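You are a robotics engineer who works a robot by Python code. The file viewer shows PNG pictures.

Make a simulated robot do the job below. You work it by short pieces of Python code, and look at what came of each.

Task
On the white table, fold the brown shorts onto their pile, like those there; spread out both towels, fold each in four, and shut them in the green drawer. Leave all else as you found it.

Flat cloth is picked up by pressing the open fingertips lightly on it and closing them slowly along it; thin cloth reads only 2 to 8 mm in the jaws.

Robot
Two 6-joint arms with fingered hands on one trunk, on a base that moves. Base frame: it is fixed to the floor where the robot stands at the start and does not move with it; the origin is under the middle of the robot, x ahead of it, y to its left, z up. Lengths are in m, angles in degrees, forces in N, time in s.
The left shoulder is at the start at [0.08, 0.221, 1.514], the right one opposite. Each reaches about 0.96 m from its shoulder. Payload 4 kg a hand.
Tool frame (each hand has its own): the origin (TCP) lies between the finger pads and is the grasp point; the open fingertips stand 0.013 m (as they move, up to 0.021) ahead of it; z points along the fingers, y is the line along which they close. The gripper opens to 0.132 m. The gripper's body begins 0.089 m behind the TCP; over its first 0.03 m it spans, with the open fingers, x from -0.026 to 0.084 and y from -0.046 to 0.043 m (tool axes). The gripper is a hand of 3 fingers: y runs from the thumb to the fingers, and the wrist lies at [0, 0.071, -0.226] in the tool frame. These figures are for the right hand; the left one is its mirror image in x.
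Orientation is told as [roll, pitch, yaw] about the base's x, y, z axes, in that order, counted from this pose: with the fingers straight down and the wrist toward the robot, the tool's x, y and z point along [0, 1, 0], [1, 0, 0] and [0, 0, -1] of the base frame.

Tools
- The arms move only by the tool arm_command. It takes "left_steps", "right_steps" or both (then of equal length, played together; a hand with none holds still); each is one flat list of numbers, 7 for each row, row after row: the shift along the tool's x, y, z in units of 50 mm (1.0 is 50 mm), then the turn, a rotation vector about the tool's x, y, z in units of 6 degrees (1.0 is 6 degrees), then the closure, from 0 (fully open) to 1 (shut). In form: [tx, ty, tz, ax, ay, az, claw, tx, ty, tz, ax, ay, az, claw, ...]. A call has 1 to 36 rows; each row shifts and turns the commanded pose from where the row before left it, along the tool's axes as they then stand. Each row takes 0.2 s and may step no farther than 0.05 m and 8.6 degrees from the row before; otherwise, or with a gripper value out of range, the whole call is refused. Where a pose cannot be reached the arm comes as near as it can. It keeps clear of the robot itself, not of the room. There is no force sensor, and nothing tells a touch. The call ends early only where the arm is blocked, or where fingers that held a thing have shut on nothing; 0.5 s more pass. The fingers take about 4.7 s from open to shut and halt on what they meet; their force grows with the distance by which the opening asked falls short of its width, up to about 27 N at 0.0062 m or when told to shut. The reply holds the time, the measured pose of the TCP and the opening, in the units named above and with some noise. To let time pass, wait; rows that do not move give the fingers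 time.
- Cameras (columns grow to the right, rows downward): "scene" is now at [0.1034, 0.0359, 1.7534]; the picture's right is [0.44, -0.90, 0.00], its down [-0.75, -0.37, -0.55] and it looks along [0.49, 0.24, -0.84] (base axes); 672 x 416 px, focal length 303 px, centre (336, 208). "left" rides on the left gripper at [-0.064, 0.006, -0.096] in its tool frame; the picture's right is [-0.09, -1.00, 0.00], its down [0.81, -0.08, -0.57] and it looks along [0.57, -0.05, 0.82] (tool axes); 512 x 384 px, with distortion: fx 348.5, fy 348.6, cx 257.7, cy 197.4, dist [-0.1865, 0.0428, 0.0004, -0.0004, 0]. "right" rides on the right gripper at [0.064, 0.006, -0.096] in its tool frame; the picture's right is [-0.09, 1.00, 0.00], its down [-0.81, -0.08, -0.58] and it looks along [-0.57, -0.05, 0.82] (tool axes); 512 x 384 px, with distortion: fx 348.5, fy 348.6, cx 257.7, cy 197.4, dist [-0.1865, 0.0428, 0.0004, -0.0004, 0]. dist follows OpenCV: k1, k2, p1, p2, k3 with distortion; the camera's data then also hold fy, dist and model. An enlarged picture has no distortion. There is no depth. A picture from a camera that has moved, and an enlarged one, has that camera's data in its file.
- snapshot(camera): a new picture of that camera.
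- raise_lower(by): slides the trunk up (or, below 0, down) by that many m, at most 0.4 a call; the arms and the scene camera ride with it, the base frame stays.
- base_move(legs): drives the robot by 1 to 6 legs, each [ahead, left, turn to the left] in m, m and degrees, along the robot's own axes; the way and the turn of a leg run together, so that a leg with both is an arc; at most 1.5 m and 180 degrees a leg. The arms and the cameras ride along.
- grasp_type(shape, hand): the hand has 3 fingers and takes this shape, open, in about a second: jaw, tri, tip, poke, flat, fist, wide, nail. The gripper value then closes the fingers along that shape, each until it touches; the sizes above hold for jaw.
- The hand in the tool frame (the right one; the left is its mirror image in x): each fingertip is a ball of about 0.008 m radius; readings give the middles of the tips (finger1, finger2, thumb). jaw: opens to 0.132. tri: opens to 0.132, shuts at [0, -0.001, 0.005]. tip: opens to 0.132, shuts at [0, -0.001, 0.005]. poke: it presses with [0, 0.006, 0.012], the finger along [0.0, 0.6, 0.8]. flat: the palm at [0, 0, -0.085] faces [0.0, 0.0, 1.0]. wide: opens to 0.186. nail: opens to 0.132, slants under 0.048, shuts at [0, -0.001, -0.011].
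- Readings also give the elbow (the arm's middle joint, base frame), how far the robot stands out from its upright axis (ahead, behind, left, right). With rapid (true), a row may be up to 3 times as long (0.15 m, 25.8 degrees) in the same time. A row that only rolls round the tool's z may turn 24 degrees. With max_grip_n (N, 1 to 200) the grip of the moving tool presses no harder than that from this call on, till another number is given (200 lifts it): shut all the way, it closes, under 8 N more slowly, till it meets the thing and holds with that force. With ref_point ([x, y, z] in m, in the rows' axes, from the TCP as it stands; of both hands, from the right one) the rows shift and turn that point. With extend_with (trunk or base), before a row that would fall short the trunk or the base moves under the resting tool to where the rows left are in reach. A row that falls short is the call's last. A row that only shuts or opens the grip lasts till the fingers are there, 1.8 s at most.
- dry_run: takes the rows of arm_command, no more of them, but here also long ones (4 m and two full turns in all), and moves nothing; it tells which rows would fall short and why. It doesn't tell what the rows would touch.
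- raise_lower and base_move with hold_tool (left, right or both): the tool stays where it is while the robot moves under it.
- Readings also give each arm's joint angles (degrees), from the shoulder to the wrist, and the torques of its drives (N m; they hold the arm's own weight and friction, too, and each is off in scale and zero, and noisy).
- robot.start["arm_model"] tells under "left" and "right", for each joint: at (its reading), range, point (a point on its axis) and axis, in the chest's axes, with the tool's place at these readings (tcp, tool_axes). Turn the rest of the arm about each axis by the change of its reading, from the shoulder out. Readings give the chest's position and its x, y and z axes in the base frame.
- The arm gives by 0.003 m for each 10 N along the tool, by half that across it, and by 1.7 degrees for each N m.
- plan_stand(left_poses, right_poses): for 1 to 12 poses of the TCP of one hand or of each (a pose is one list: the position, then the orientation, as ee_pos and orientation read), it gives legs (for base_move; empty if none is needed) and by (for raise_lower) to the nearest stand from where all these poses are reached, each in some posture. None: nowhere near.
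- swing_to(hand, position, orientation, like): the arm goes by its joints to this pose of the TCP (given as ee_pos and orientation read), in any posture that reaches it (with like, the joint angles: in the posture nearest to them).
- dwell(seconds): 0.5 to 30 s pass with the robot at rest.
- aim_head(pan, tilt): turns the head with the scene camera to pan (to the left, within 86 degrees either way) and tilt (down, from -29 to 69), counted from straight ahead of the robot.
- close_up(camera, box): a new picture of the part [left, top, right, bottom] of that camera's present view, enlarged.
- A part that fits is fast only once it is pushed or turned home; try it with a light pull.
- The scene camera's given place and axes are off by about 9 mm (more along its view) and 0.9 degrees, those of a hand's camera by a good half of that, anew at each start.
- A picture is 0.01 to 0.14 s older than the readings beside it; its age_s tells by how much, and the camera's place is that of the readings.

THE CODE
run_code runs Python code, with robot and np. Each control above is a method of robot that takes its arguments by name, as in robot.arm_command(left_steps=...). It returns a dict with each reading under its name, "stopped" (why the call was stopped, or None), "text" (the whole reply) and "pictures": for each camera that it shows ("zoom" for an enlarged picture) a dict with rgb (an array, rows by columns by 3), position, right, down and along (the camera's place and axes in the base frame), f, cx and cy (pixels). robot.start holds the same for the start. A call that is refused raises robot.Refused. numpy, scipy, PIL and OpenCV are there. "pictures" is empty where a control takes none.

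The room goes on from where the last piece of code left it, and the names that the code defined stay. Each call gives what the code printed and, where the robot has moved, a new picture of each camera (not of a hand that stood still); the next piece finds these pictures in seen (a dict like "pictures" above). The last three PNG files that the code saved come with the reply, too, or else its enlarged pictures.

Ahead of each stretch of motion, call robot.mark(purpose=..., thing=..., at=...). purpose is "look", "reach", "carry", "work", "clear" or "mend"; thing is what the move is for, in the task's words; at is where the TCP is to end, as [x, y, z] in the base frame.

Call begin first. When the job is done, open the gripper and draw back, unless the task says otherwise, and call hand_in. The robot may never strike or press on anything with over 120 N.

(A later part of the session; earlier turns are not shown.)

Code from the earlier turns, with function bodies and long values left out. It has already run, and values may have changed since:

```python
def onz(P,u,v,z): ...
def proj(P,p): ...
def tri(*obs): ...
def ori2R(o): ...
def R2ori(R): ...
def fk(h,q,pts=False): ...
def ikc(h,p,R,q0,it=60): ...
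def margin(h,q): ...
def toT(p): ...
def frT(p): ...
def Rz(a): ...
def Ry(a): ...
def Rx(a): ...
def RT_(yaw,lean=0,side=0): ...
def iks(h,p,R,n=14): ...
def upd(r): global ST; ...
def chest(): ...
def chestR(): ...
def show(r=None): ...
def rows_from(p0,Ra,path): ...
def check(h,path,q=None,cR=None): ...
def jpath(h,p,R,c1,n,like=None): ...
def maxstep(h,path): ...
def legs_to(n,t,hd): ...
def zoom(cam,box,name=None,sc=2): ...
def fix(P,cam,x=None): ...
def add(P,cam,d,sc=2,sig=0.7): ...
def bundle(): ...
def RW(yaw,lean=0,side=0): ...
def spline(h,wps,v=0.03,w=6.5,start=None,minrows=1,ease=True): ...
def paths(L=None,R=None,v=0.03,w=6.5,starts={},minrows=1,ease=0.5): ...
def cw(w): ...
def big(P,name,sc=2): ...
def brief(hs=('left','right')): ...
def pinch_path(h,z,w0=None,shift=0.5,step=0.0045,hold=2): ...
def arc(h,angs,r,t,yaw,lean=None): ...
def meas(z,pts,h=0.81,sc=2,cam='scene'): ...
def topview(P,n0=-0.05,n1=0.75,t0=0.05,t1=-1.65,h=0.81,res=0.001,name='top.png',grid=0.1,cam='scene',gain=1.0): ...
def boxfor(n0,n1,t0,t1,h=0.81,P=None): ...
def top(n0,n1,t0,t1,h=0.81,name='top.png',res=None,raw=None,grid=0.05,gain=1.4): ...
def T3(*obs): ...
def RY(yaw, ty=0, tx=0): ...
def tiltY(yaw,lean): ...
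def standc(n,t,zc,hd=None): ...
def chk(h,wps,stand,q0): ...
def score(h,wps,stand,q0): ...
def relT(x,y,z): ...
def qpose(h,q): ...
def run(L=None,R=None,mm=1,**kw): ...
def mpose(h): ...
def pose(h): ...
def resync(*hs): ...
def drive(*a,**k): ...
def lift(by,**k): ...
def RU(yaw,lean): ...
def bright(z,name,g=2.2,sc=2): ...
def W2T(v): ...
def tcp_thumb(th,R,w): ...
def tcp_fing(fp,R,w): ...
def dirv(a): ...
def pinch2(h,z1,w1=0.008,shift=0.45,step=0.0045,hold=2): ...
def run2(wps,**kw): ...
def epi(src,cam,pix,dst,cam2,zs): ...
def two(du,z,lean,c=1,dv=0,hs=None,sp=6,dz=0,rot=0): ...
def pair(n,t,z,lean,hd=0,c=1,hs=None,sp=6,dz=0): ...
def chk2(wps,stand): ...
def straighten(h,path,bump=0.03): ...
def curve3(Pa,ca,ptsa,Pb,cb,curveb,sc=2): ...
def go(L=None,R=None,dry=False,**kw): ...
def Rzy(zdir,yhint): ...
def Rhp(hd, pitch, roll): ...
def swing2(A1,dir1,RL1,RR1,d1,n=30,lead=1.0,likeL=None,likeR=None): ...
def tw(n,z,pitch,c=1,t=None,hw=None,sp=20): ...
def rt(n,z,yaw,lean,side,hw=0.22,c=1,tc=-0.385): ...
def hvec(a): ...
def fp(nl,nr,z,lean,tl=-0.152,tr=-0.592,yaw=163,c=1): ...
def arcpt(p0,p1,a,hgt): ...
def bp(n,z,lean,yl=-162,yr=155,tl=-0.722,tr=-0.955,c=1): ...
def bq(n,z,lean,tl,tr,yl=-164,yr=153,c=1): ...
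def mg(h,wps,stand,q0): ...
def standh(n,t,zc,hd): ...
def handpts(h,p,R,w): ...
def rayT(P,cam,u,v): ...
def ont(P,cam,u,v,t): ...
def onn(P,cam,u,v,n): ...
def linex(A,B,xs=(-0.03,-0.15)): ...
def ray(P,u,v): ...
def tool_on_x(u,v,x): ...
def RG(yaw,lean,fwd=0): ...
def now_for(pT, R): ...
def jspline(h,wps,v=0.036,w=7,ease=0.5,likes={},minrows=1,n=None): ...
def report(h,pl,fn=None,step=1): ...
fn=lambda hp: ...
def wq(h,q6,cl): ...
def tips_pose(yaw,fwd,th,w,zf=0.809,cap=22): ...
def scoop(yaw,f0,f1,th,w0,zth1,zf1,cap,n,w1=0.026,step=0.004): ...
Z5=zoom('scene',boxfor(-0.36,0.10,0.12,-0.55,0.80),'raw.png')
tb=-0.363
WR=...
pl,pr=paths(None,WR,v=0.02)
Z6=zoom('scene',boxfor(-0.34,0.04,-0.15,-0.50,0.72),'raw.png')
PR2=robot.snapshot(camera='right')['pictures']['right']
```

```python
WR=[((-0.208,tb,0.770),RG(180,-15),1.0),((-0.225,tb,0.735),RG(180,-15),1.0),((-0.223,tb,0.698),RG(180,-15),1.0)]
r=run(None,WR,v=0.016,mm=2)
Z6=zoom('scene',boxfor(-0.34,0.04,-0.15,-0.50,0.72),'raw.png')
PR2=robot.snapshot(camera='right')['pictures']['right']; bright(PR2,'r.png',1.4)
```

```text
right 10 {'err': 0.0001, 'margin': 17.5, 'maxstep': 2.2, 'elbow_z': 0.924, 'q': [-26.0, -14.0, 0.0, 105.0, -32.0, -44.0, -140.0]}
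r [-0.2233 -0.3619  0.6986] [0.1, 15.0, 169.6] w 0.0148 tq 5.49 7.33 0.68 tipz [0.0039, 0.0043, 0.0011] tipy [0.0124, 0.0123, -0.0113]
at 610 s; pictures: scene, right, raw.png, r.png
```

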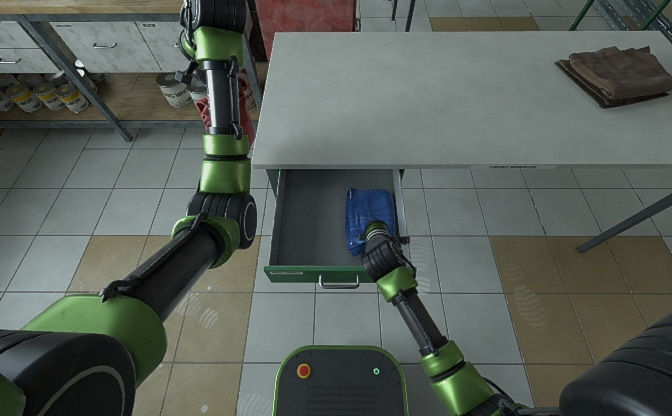

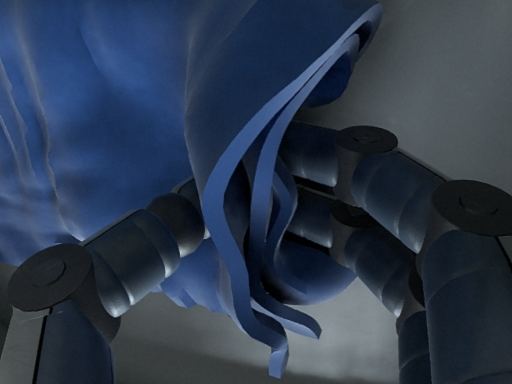

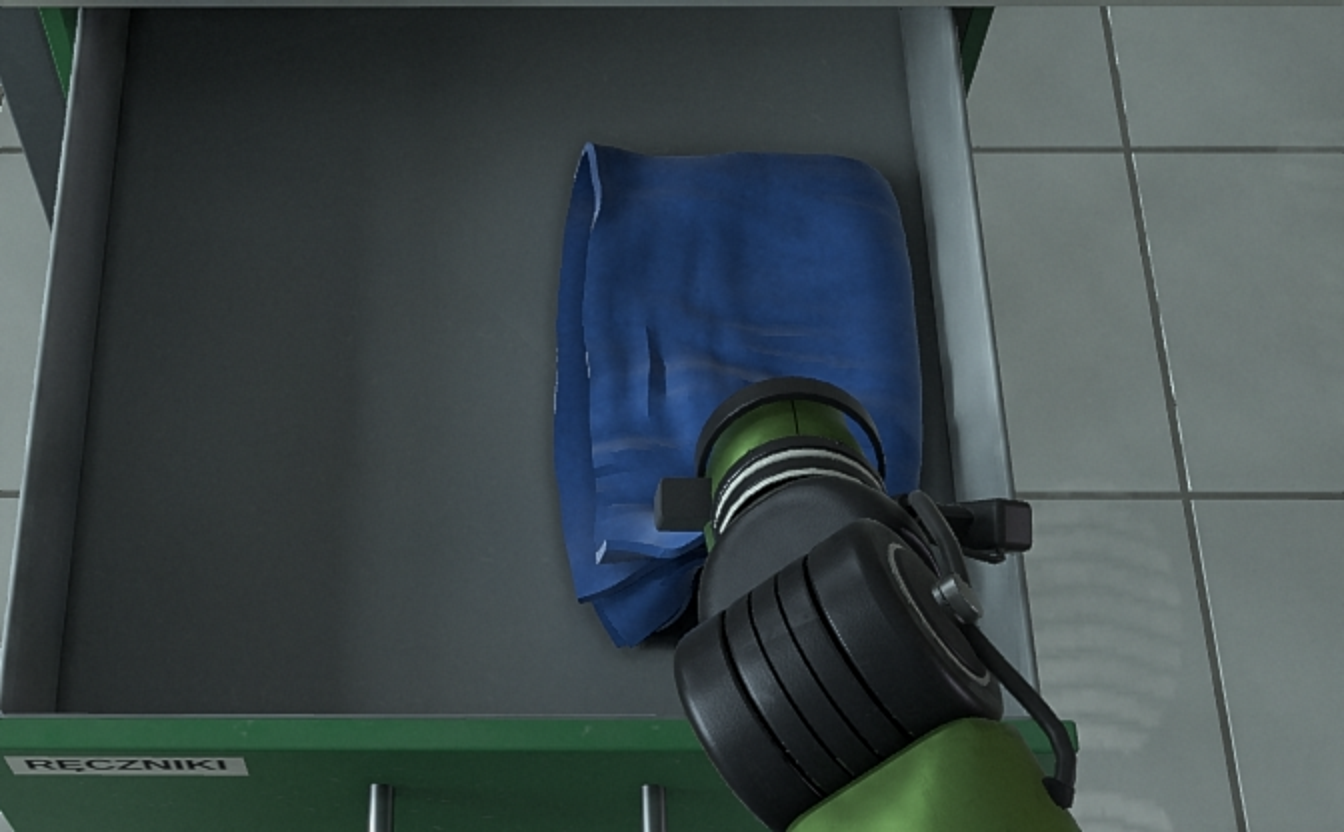

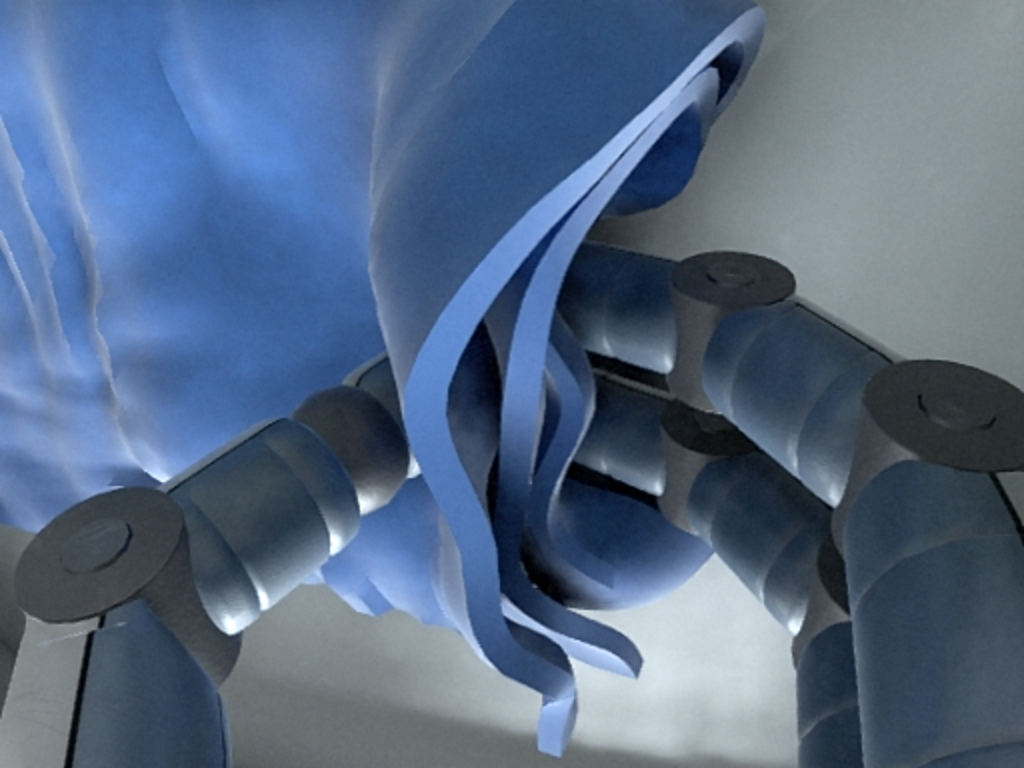

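```python
WR=[((-0.227,tb,0.698),RG(180,-13),cw(0.022)),((-0.234,tb,0.700),RG(180,-8),cw(0.038)),((-0.240,tb,0.707),RG(180,-1),cw(0.050)),((-0.248,tb,0.735),RG(180,6),cw(0.054)),((-0.256,tb-0.004,0.80),RG(179,0),cw(0.054))]
pl,pr=paths(None,WR,v=0.018,w=4.5);print(len(pr),check('right',pr))
def wallgap(h,p_,R_,c_):
    w=max(0.015,0.132*(1-c_));pts=[((0,w/2+0.008,0.005),0.008),((0,w/2+0.020,-0.019),0.011),((0,0.034+0.31*w,-0.051),0.013),((0,0.033,-0.089),0.013),((0,0.033,-0.12),0.015)]
    g=[]
    for l,r_ in pts:
        a=toT(p_+R_@np.array(l));g.append(np.hypot(a[0]+0.315,max(0,a[2]-0.775))-r_)
    return round(min(g),3)
print([wallgap('right',*x) for x in pr])
robot.mark(purpose='clear',thing='blue towel',at=frT(WR[-1][0]).tolist())
if min(wallgap('right',*x) for x in pr)>0.006: r=go(None,pr);brief(['right'])
Z6=zoom('scene',boxfor(-0.34,0.04,-0.15,-0.50,0.72),'raw.png')
PR2=robot.snapshot(camera='right')['pictures']['right']; bright(PR2,'r.png',1.4)
```

```text
18 {'err': np.float64(0.0002), 'margin': np.float64(15.1), 'maxstep': np.float64(6.8), 'elbow_z': np.float64(0.924), 'q': [-24.0, -8.0, 0.0, 122.0, -16.0, -77.0, -156.0]}
[np.float64(0.024), np.float64(0.024), np.float64(0.024), np.float64(0.024), np.float64(0.023), np.float64(0.023), np.float64(0.02), np.float64(0.017), np.float64(0.015), np.float64(0.013), np.float64(0.011), np.float64(0.01), np.float64(0.009), np.float64(0.007), np.float64(0.011), np.float64(0.017), np.float64(0.019), np.float64(0.023)]
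r [-0.2561 -0.3655  0.7996] [0.0, 0.2, 168.6] w 0.054 tq 6.7 8.11 0.42 tipz [0.0061, 0.0059, 0.0037] tipy [0.034, 0.0349, -0.0362]
at 614 s; pictures: scene, right, raw.png, r.png
```

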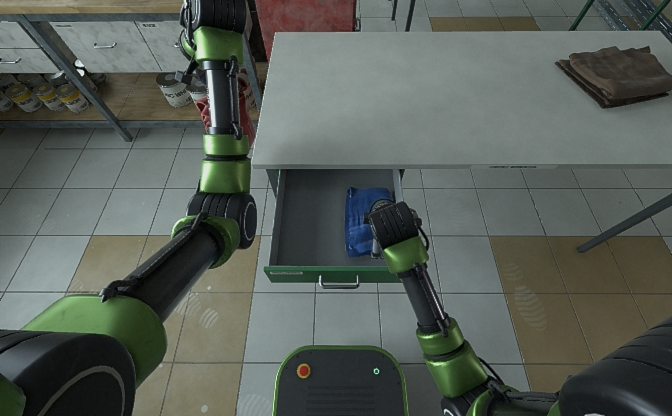

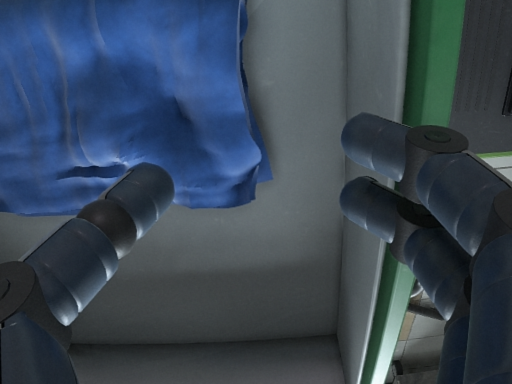

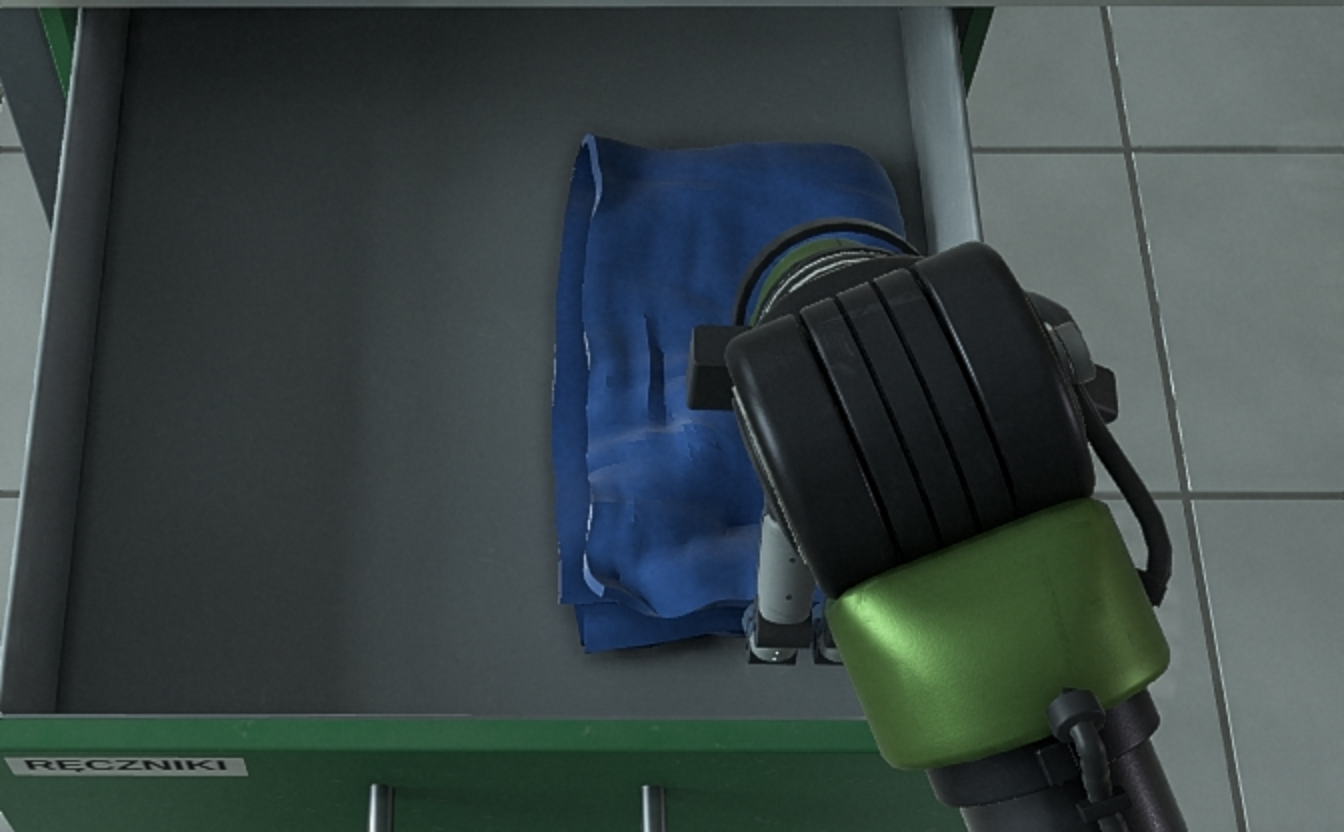

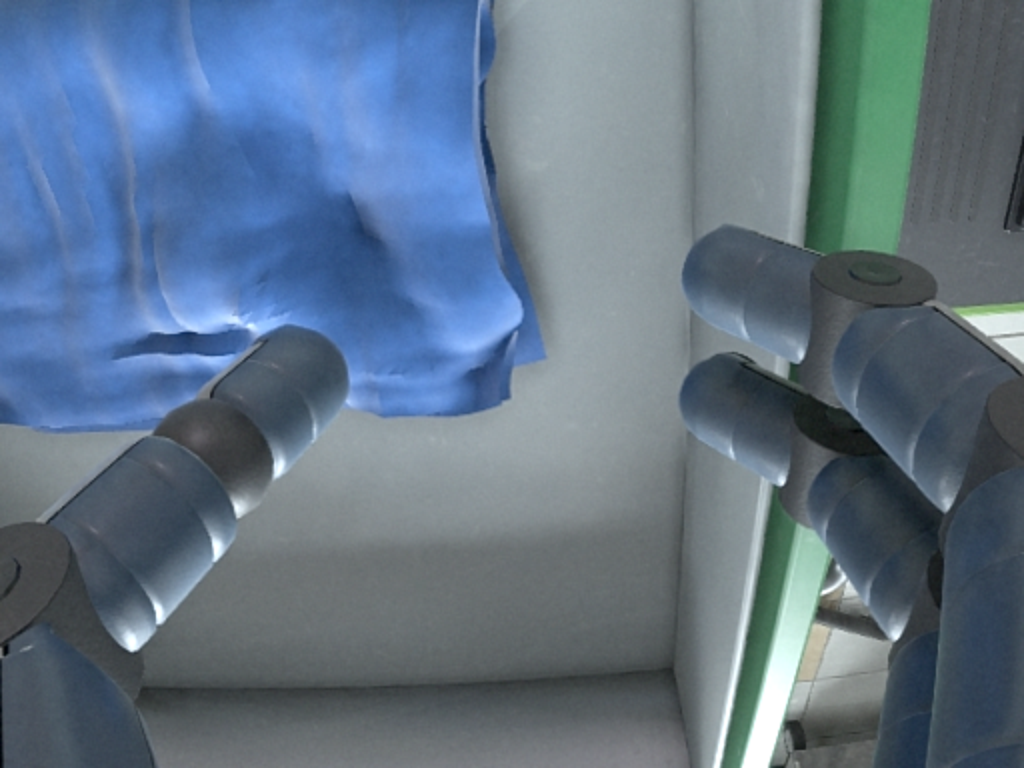

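```python
meas(Z6,[(552,380),(560,600),(585,652),(590,137)],h=0.69)
S=chestR()
for tt,hd,lean in [(-0.39,0,40),(-0.39,0,35),(-0.39,15,40),(-0.42,0,35),(-0.42,10,35),(-0.36,20,38)]:
    Rp=RG(180+hd,-lean)
    w=[((-0.33,tt+0.01,0.82),RG(180+hd/2,-lean*0.45),cw(0.04)),((-0.375,tt,0.77),RG(180+hd*0.8,-lean*0.8),cw(0.02)),((-0.37,tt,0.71),Rp,cw(0.004))]
    _,pr=paths(None,w,v=0.025)
    t=robot.dry_run(right_steps=rows_from(*pose('right'),pr))['text']
    print(tt,hd,lean,check('right',pr),t[:160].replace('\n',' '))
    print('   push',chk('right',[((x,tt,0.70),Rp) for x in(-0.36,-0.28,-0.2,-0.1,-0.015)],S,check('right',pr)['q']))
```

```text
(552, 380) [-0.1375 -0.2812  0.69  ]
(560, 600) [-0.2386 -0.2842  0.69  ]
(585, 652) [-0.2609 -0.2941  0.69  ]
(590, 137) [-0.0114 -0.299   0.69  ]
-0.39 0 40 {'err': np.float64(0.0002), 'margin': np.float64(11.0), 'maxstep': np.float64(13.6), 'elbow_z': np.float64(0.926), 'q': [-68.0, -38.0, 0.0, 110.0, -87.0, -66.0, -74.0]} every row is in reach right fingertips at the last pose, as now bent (base frame): [[0.317, 0.373, 0.684], [0.32, 0.397, 0.684], [0.371, 0.375, 0.73]]
   push ok29 ok36 ok46 ok60 ok70 [-14.   7.  72. -94. -14. -83.]
-0.39 0 35 {'err': np.float64(0.0002), 'margin': np.float64(10.6), 'maxstep': np.float64(12.6), 'elbow_z': np.float64(0.926), 'q': [-62.0, -38.0, 0.0, 113.0, -81.0, -60.0, -80.0]} every row is in reach right fingertips at the last pose, as now bent (base frame): [[0.315, 0.373, 0.686], [0.318, 0.397, 0.686], [0.372, 0.375, 0.727]]
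   push ok29 ok37 ok47 ok59 ok60 [ -14.    8.   73.  -65.  -15. -112.]
-0.39 15 40 {'err': np.float64(0.0001), 'margin': np.float64(10.0), 'maxstep': np.float64(16.1), 'elbow_z': np.float64(0.926), 'q': [-46.0, -44.0, 0.0, 111.0, -107.0, -33.0, -64.0]} every row is in reach right fingertips at the last pose, as now bent (base frame): [[0.32, 0.367, 0.684], [0.317, 0.391, 0.684], [0.371, 0.383, 0.73]]
   push ok24 ok22 XX0 ok59 ok70 [  -7.    6.   72.  -81.    8. -100.]
-0.42 0 35 {'err': np.float64(0.0001), 'margin': np.float64(9.1), 'maxstep': np.float64(15.1), 'elbow_z': np.float64(0.926), 'q': [-53.0, -42.0, 0.0, 114.0, -85.0, -51.0, -79.0]} every row is in reach right fingertips at the last pose, as now bent (base frame): [[0.31, 0.344, 0.686], [0.313, 0.368, 0.686], [0.367, 0.346, 0.727]]
   push ok26 ok35 ok45 ok51 ok50 [ -10.    7.   75.  -56.  -12. -122.]
-0.42 10 35 {'err': np.float64(0.0002), 'margin': np.float64(8.6), 'maxstep': np.float64(15.9), 'elbow_z': np.float64(0.926), 'q': [-35.0, -45.0, 0.0, 115.0, -98.0, -25.0, -74.0]} every row is in reach right fingertips at the last pose, as now bent (base frame): [[0.311, 0.339, 0.686], [0.31, 0.363, 0.686], [0.367, 0.351, 0.727]]
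   push ok23 ok33 XX0 XX0 XX0 [  -5.    7.   77.   26.  -10. -172.]
-0.36 20 38 {'err': np.float64(0.0002), 'margin': np.float64(11.2), 'maxstep': np.float64(13.1), 'elbow_z': np.float64(0.925), 'q': [-49.0, -42.0, 0.0, 112.0, -101.0, -29.0, -71.0]} every row is in reach right fingertips at the last pose, as now bent (base frame): [[0.326, 0.394, 0.684], [0.32, 0.418, 0.684], [0.377, 0.415, 0.729]]
   push ok26 ok35 ok46 ok52 ok65 [ -9.   8.  72. -99.  11. -83.]
at 614 s; pictures: scene
```

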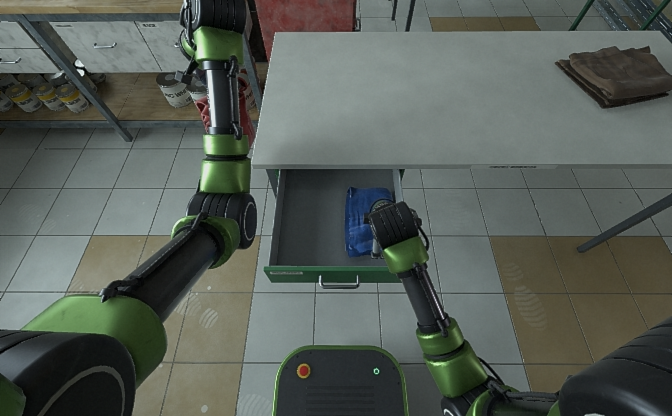

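```python
def RLr(yaw,lean,sd): return Rz(yaw+90)@RG(-90,lean,sd)
tr=-0.186;tp=-0.375
WL=[((-0.035,-0.08,1.052),RLr(-145,-3,4.5),1.0),((-0.075,tr+0.012,1.045),RLr(-172,-2,3.5),1.0),((-0.082,tr,1.02),RLr(-176,-2,3),1.0)]
WR=[((-0.325,-0.372,0.828),RG(180,-14),cw(0.044)),((-0.378,tp,0.785),RG(180,-29),cw(0.026)),((-0.372,tp,0.705),RG(180,-38),cw(0.008))]
pl,_=paths(WL,None,v=0.022,w=5);_,pr=paths(None,WR,v=0.02,w=5,minrows=len(pl));print(len(pl),len(pr),check('left',pl),check('right',pr))
def gapfront(p_,R_,c_):
    w=0.132*(1-c_);pts=[((0,w/2+0.008,0.005),0.008),((0,w/2+0.020,-0.019),0.011),((0,0.034+0.31*w,-0.051),0.013),((0,-w/2-0.009,0.004),0.008),((0,-w/2-0.022,-0.016),0.011),((0,-0.041-0.31*w,-0.05),0.013)]
    return round(min(np.hypot(max(0,abs(a[0]+0.324)-0.007),max(0,a[2]-0.775))-r_ for a,r_ in[(toT(p_+R_@np.array(l)),r_) for l,r_ in pts]),3)
g=[float(gapfront(*x)) for x in pr];print(g)
assert min(g)>0.012 and check('left',pl)['margin']>2 and check('left',pl)['err']<1e-3
robot.mark(purpose='carry',thing='red towel',at=frT((-0.222,tr,0.70)).tolist())
r=go(pl,pr);brief()
Z6=zoom('scene',boxfor(-0.34,0.10,-0.02,-0.50,0.80),'raw.png')
PL2=robot.snapshot(camera='left')['pictures']['left']; bright(PL2,'l.png',1.4)
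```

```text
16 16 {'err': np.float64(0.0002), 'margin': np.float64(6.9), 'maxstep': np.float64(2.6), 'elbow_z': np.float64(0.999), 'q': [-16.0, 31.0, 0.0, 110.0, -11.0, -100.0, -165.0]} {'err': np.float64(0.0002), 'margin': np.float64(10.2), 'maxstep': np.float64(12.0), 'elbow_z': np.float64(0.925), 'q': [-69.0, -36.0, 0.0, 109.0, -84.0, -67.0, -77.0]}
[0.024, 0.025, 0.029, 0.032, 0.035, 0.039, 0.043, 0.034, 0.027, 0.022, 0.02, 0.02, 0.019, 0.02, 0.02, 0.019]
l [-0.0815 -0.1859  1.0198] [3.3, 1.9, 173.7] w 0.0144 tq 21.2 5.02 0.63 tipz [0.0038, 0.0029, 0.0011] tipy [0.0125, 0.0104, -0.01]
r [-0.3723 -0.3742  0.7046] [-0.1, 38.0, 169.3] w 0.0074 tq -3.18 6.93 -0.19 tipz [0.0051, 0.0051, 0.0041] tipy [0.0119, 0.0121, -0.0129]
at 619 s; pictures: scene, right, left, raw.png, l.png
```

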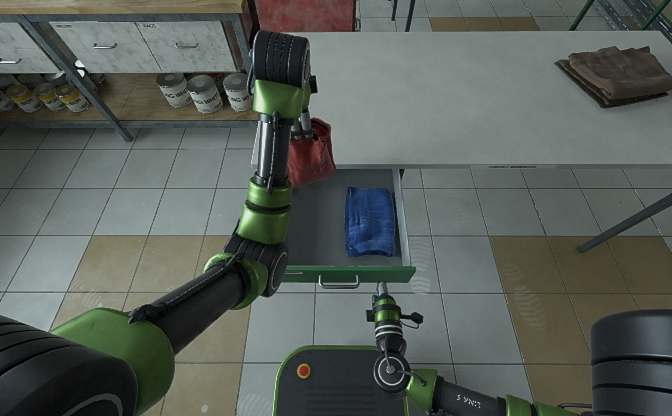

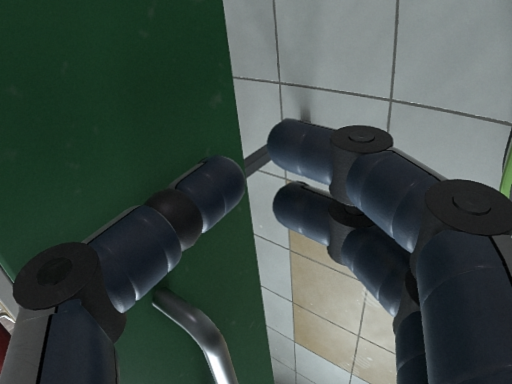

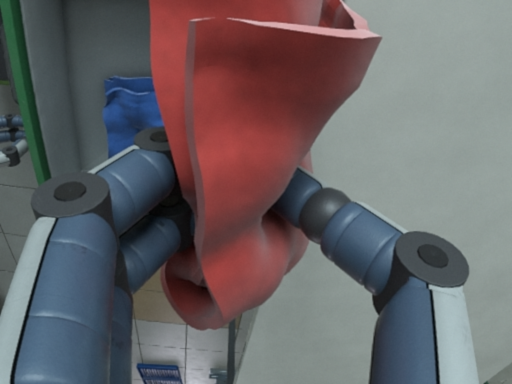

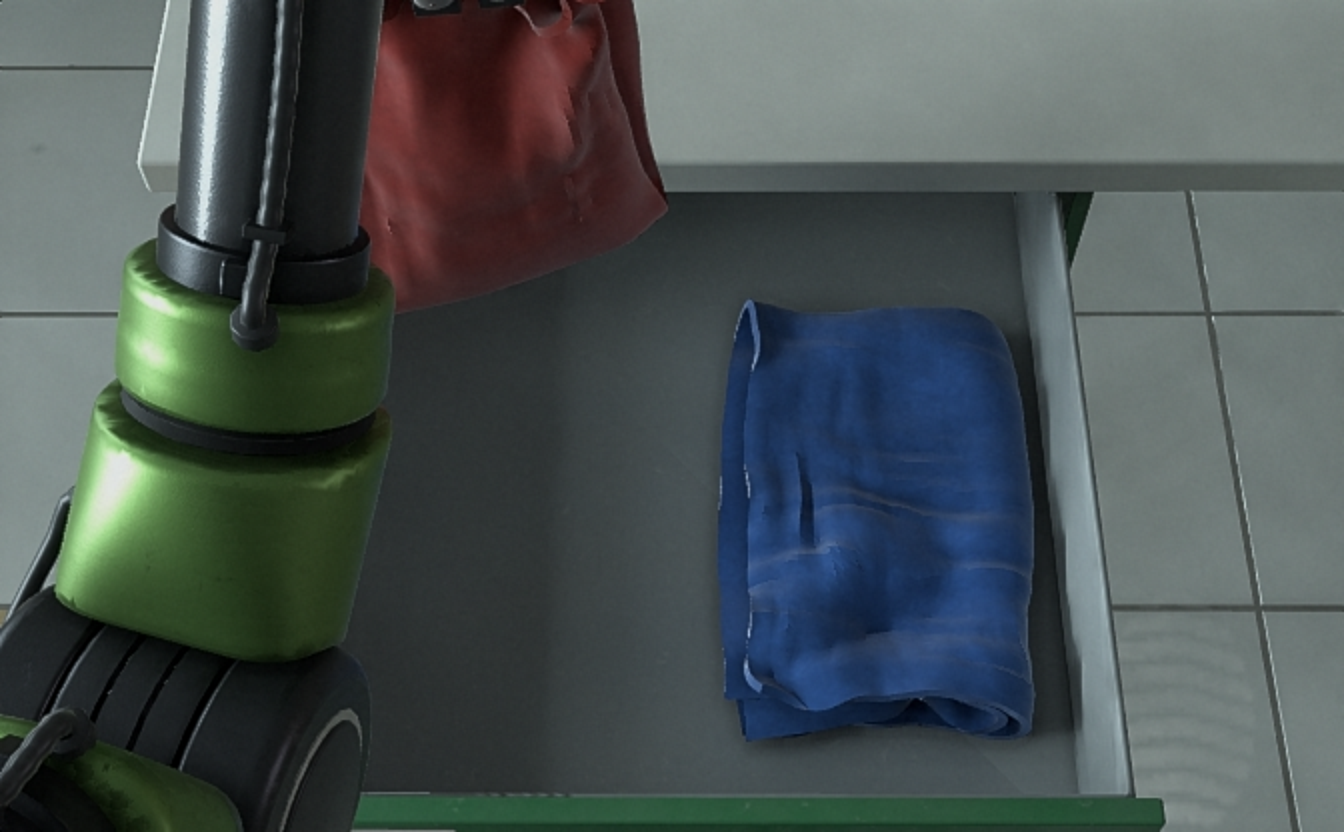

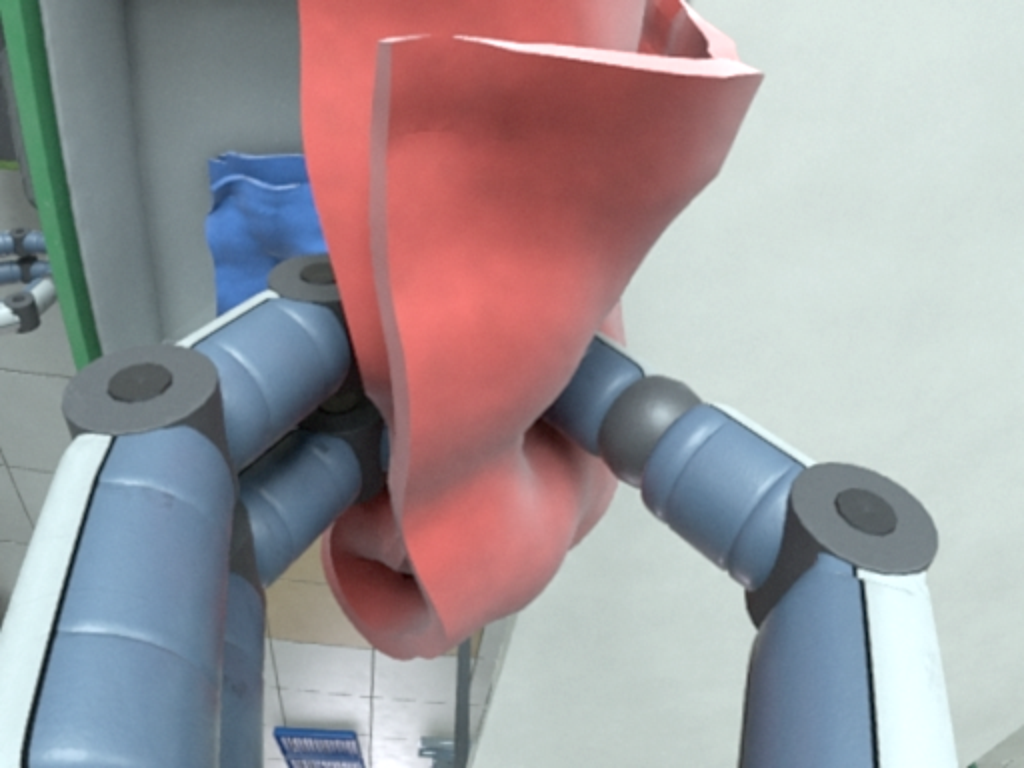

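```python
Z7=zoom('scene',[255,100,365,200],'raw.png')
meas(Z6,[(666,208),(620,243),(520,283),(397,313)],h=0.812)
meas(Z6,[(666,208),(397,313)],h=0.825)
PL2=robot.snapshot(camera='left')['pictures']['left']; bright(PL2,'l.png',1.2)
```

```text
(666, 208) [-0.0403 -0.2547  0.812 ]
(620, 243) [-0.0609 -0.2333  0.812 ]
(520, 283) [-0.0841 -0.1874  0.812 ]
(397, 313) [-0.1012 -0.1316  0.812 ]
(666, 208) [-0.0501 -0.2549  0.825 ]
(397, 313) [-0.1099 -0.134   0.825 ]
at 619 s; pictures: raw.png, l.png
```

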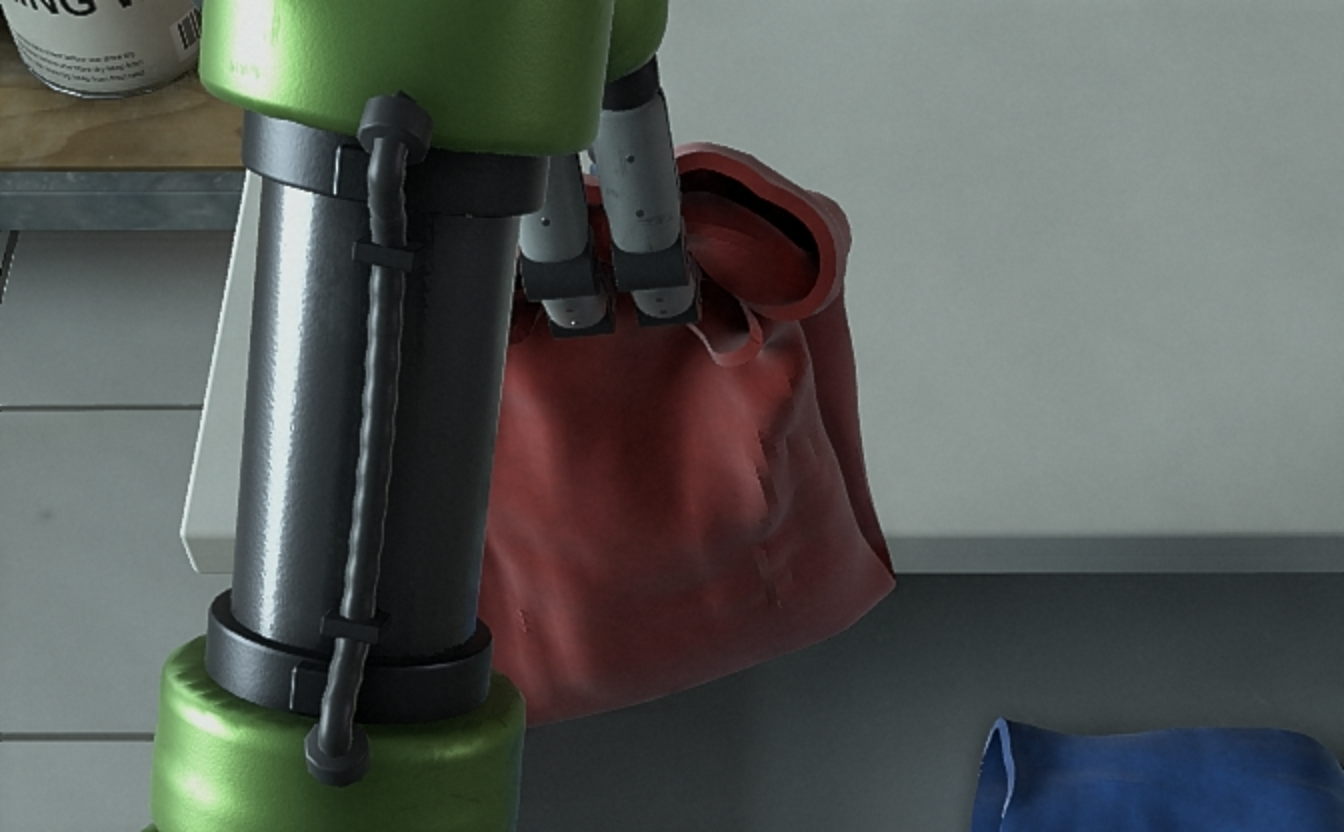

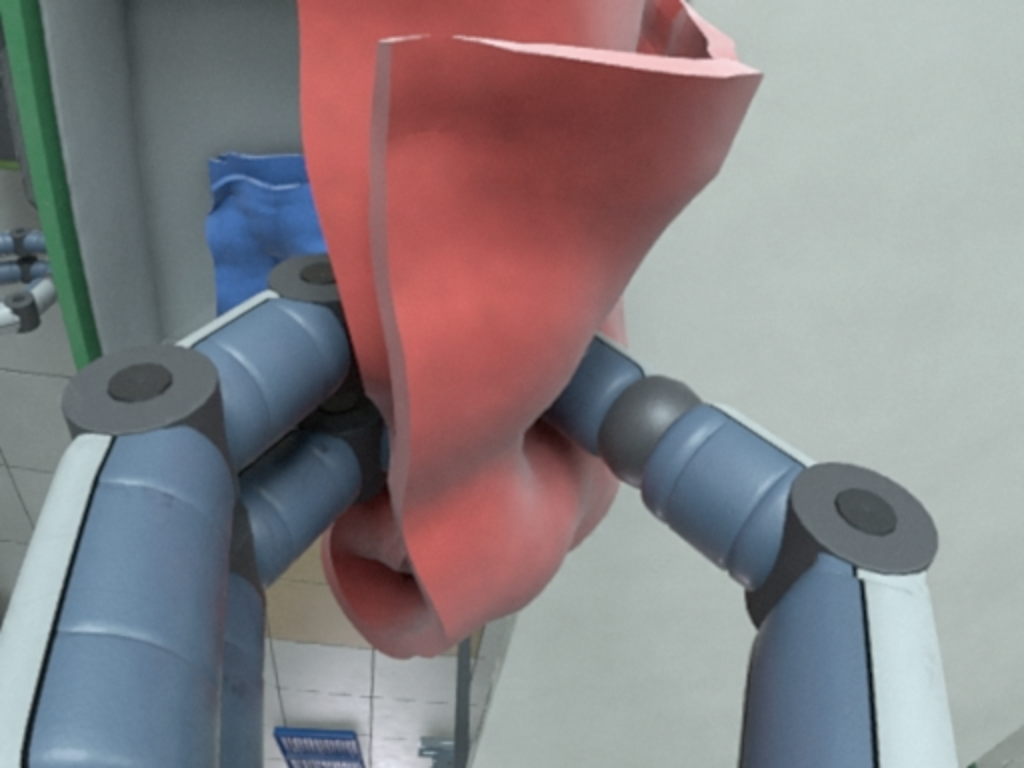

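```python
WL=[((-0.072,tr,0.985),RLr(-178,-2,2),1.0),((-0.036,tr,0.94),RLr(-179.5,-3,0.5),1.0),((-0.022,tr,0.902),RLr(-180.5,-4,0),1.0),((-0.038,tr,0.876),RLr(-181,-6,0),1.0),((-0.082,tr,0.858),RLr(-183,-9,1),1.0),((-0.128,tr,0.834),RLr(-184,-12,2),1.0),((-0.170,tr,0.803),RLr(-183,-14,3),1.0)]
pl,_=paths(WL,None,v=0.018);print(len(pl),check('left',pl))
r=run(WL,None,v=0.018,mm=1.5)
Z6=zoom('scene',boxfor(-0.34,0.04,-0.04,-0.48,0.72),'raw.png')
PL2=robot.snapshot(camera='left')['pictures']['left']; bright(PL2,'l.png',1.4)
```

```text
22 {'err': np.float64(0.0002), 'margin': np.float64(4.7), 'maxstep': np.float64(3.7), 'elbow_z': np.float64(0.924), 'q': [-20.0, -5.0, 0.0, 114.0, -14.0, -57.0, -160.0]}
left 22 {'err': 0.0002, 'margin': 4.7, 'maxstep': 3.7, 'elbow_z': 0.924, 'q': [-20.0, -5.0, 0.0, 114.0, -14.0, -57.0, -160.0]}
l [-0.1694 -0.1852  0.8026] [3.0, 14.0, 167.1] w 0.0144 tq 9.04 7.56 0.74 tipz [0.0039, 0.0029, 0.0011] tipy [0.0104, 0.0104, -0.01]
at 624 s; pictures: scene, left, raw.png, l.png
```

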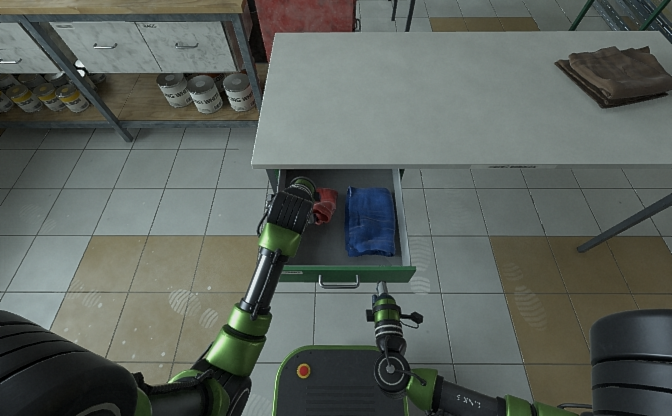

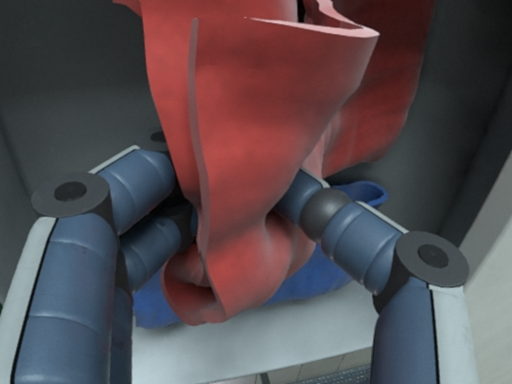

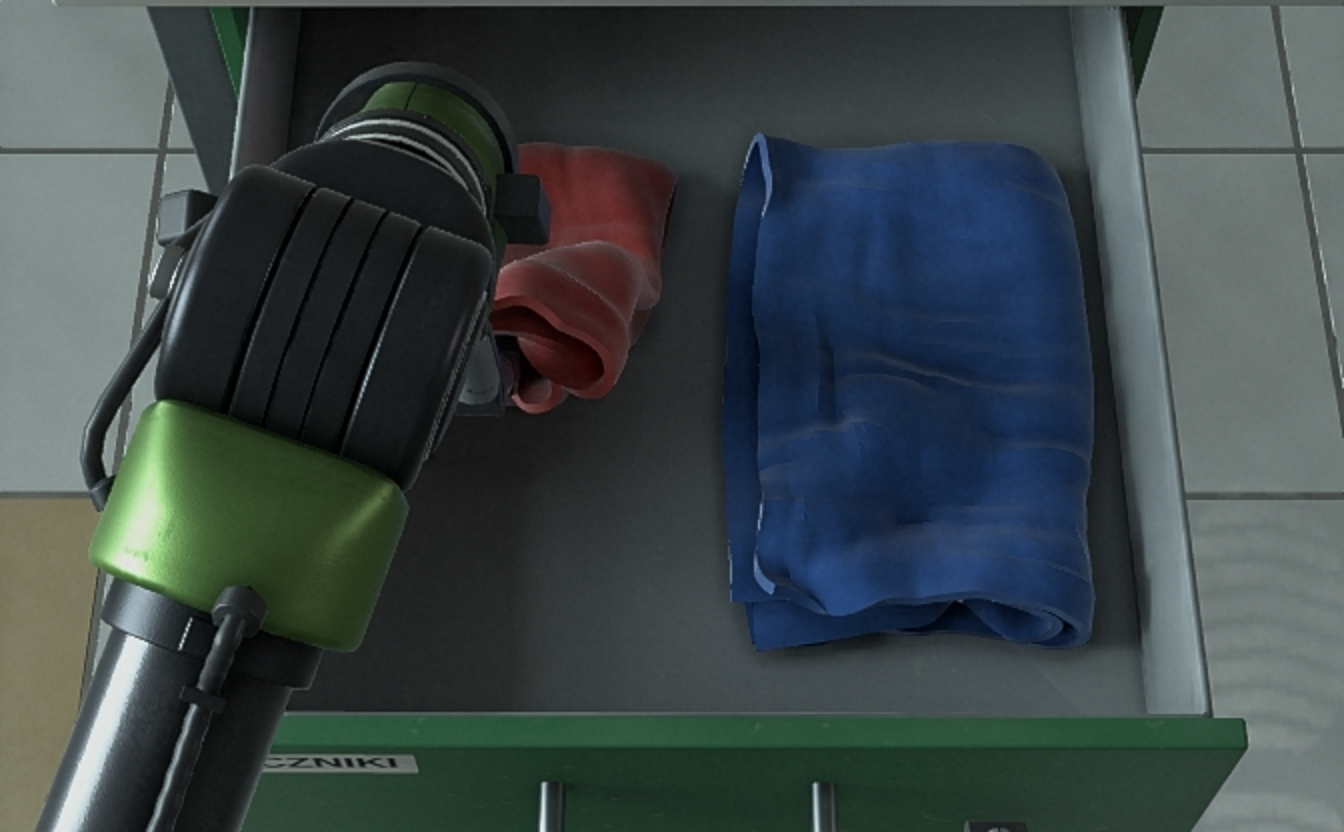

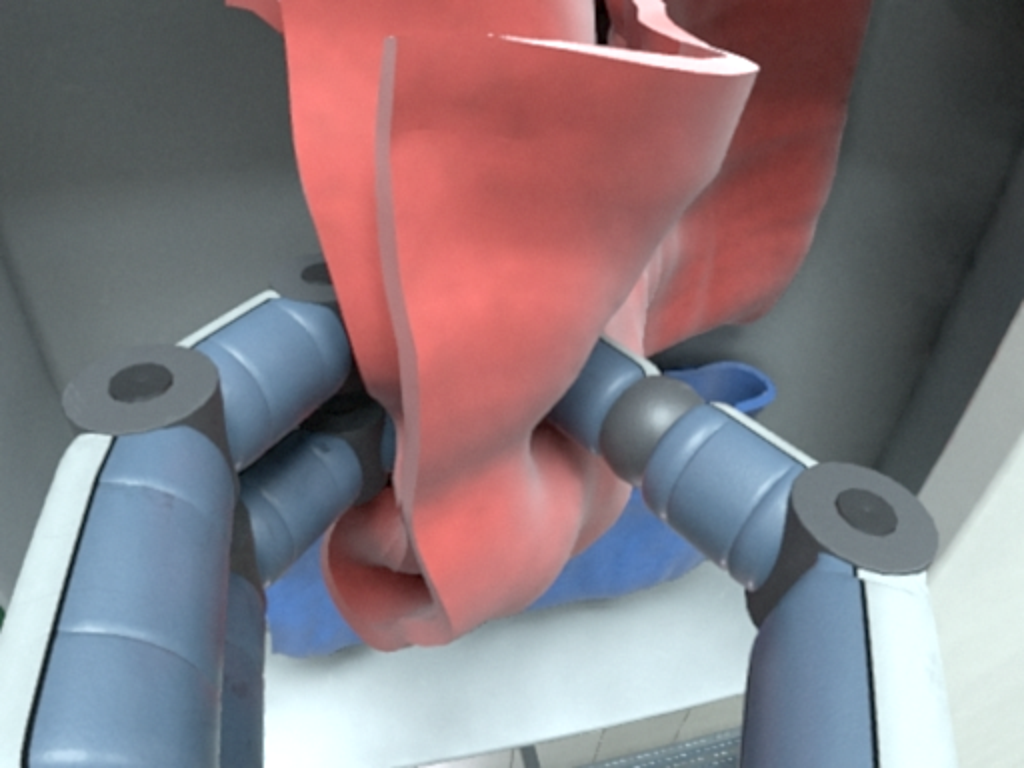

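```python
meas(Z6,[(676,172),(600,148),(525,143)],h=0.695);meas(PL2,[(865,10),(835,160),(805,260),(770,312)],h=0.692,cam='left')
```

```text
(676, 172) [-0.0345 -0.2605  0.695 ]
(600, 148) [-0.0217 -0.2258  0.695 ]
(525, 143) [-0.0192 -0.1915  0.695 ]
(865, 10) [-0.0255 -0.1365  0.692 ]
(835, 160) [-0.0206 -0.1901  0.692 ]
(805, 260) [-0.0204 -0.2321  0.692 ]
(770, 312) [-0.0297 -0.256   0.692 ]
at 624 s; pictures: none, as the robot has not moved
```

```python
WL=[((-0.207,tr,0.770),RLr(-182,-15,3),1.0),((-0.228,tr,0.735),RLr(-181,-15,3),1.0),((-0.227,tr,0.698),RLr(-180,-14,3),1.0)]
pl,_=paths(WL,None,v=0.016);print([float(wallgap('left',*x)) for x in pl])
r=run(WL,None,v=0.016,mm=2)
Z6=zoom('scene',boxfor(-0.34,0.04,-0.04,-0.48,0.72),'raw.png')
PL2=robot.snapshot(camera='left')['pictures']['left']; bright(PL2,'l.png',1.4)
```

```text
[0.096, 0.084, 0.07, 0.056, 0.04, 0.027, 0.024, 0.024, 0.022, 0.021]
left 10 {'err': 0.0001, 'margin': 13.2, 'maxstep': 2.8, 'elbow_z': 0.924, 'q': [-25.0, -14.0, 0.0, 105.0, -27.0, -43.0, -142.0]}
l [-0.2267 -0.1859  0.6985] [3.1, 14.3, 169.9] w 0.0144 tq 5.48 6.3 0.5 tipz [0.0029, 0.0029, 0.0011] tipy [0.0109, 0.0104, -0.01]
at 627 s; pictures: scene, left, raw.png, l.png
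```

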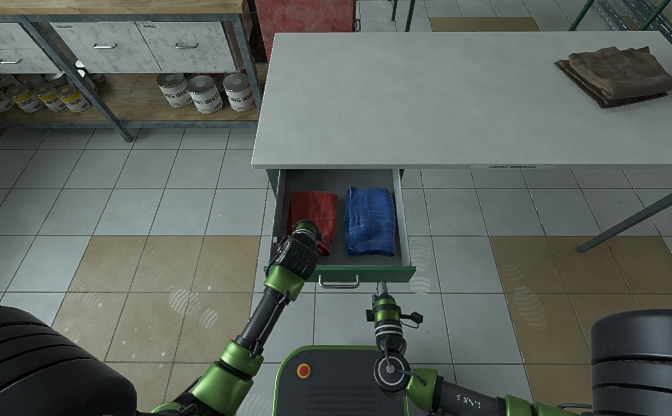

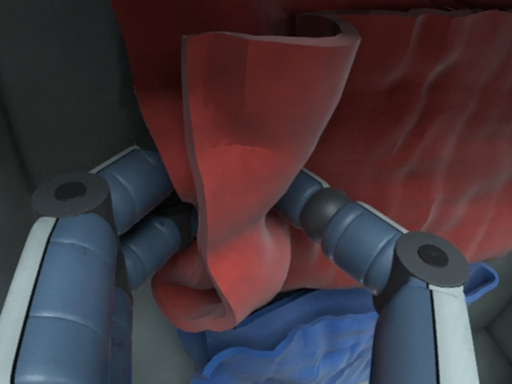

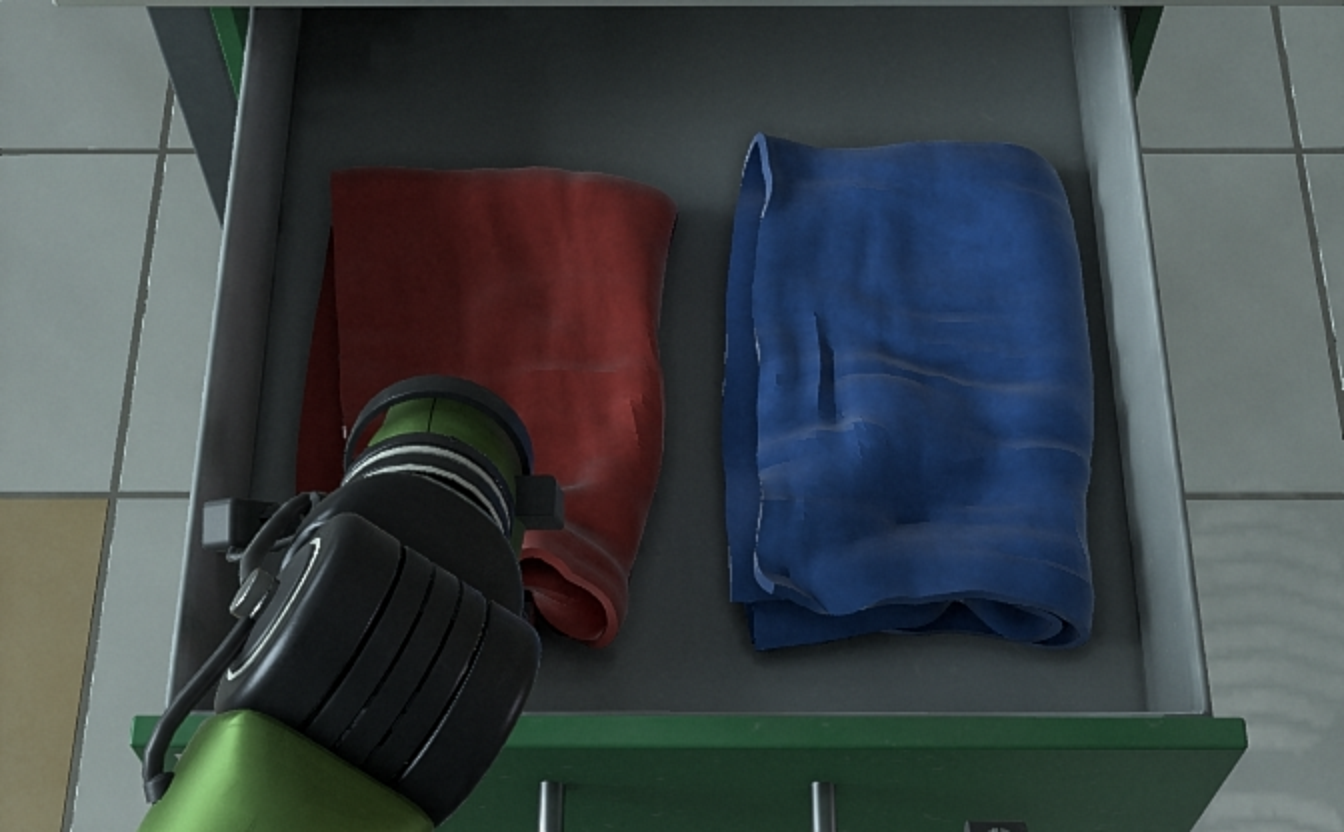

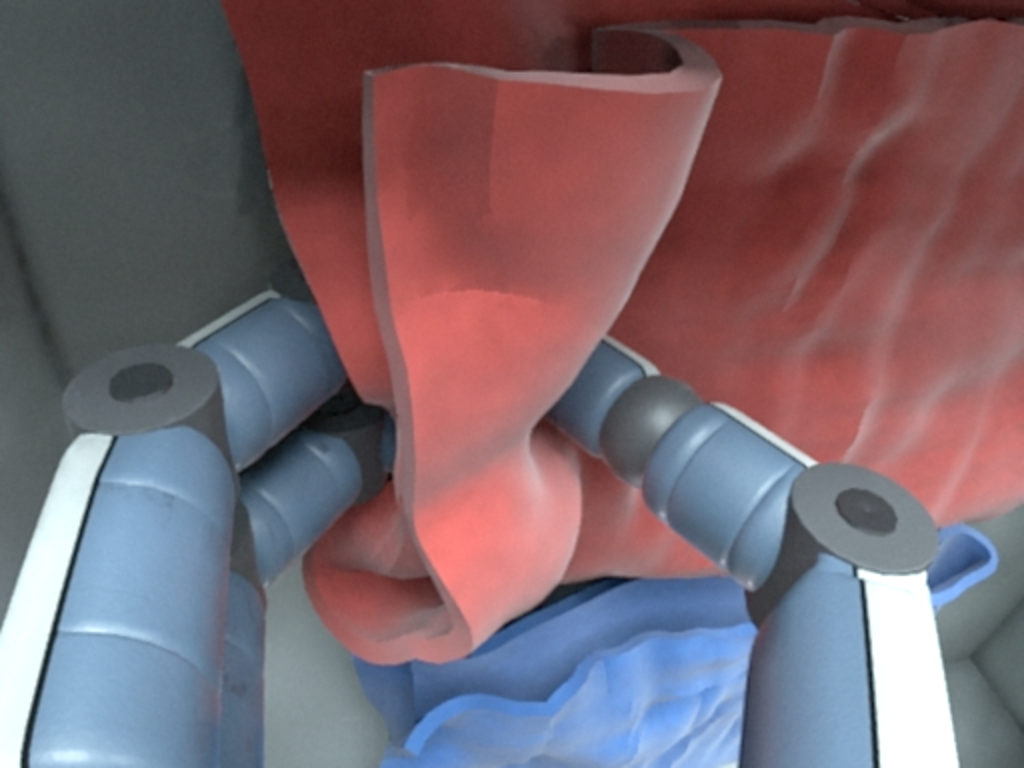

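```python
WL=[((-0.230,tr,0.698),RLr(-180,-12,3),cw(0.022)),((-0.235,tr,0.700),RLr(-180,-7,3),cw(0.038)),((-0.240,tr,0.707),RLr(-180,-1,2),cw(0.050)),((-0.247,tr,0.735),RLr(-180,6,2),cw(0.054)),((-0.256,tr+0.004,0.80),RLr(-177,0,2),cw(0.056)),((-0.262,-0.13,0.865),RLr(-166,-6,2),cw(0.062)),((-0.265,-0.06,0.885),RLr(-155,-10,2),cw(0.07))]
pl,_=paths(WL,None,v=0.022,w=4.5);print(len(pl),check('left',pl));g=[float(wallgap('left',*x)) for x in pl];print(g)
assert min(g)>0.006 and check('left',pl)['margin']>2
robot.mark(purpose='clear',thing='red towel',at=frT(WL[-1][0]).tolist())
r=go(pl,None);brief(['left'])
Z6=zoom('scene',boxfor(-0.34,0.04,-0.04,-0.48,0.72),'raw.png')
PL2=robot.snapshot(camera='left')['pictures']['left']; bright(PL2,'l.png',1.4)
```

```text
26 {'err': np.float64(0.0002), 'margin': np.float64(8.6), 'maxstep': np.float64(7.4), 'elbow_z': np.float64(0.924), 'q': [-11.0, -13.0, 0.0, 138.0, -26.0, -82.0, -150.0]}
[0.022, 0.022, 0.022, 0.022, 0.022, 0.021, 0.02, 0.018, 0.016, 0.014, 0.012, 0.011, 0.012, 0.008, 0.017, 0.022, 0.034, 0.049, 0.062, 0.071, 0.078, 0.082, 0.086, 0.089, 0.09, 0.09]
l [-0.2647 -0.0592  0.885 ] [2.1, 10.1, -165.2] w 0.0688 tq 4.89 6.61 0.43 tipz [0.0048, 0.0051, 0.0037] tipy [0.0423, 0.0423, -0.0428]
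at 633 s; pictures: scene, left, raw.png, l.png
```

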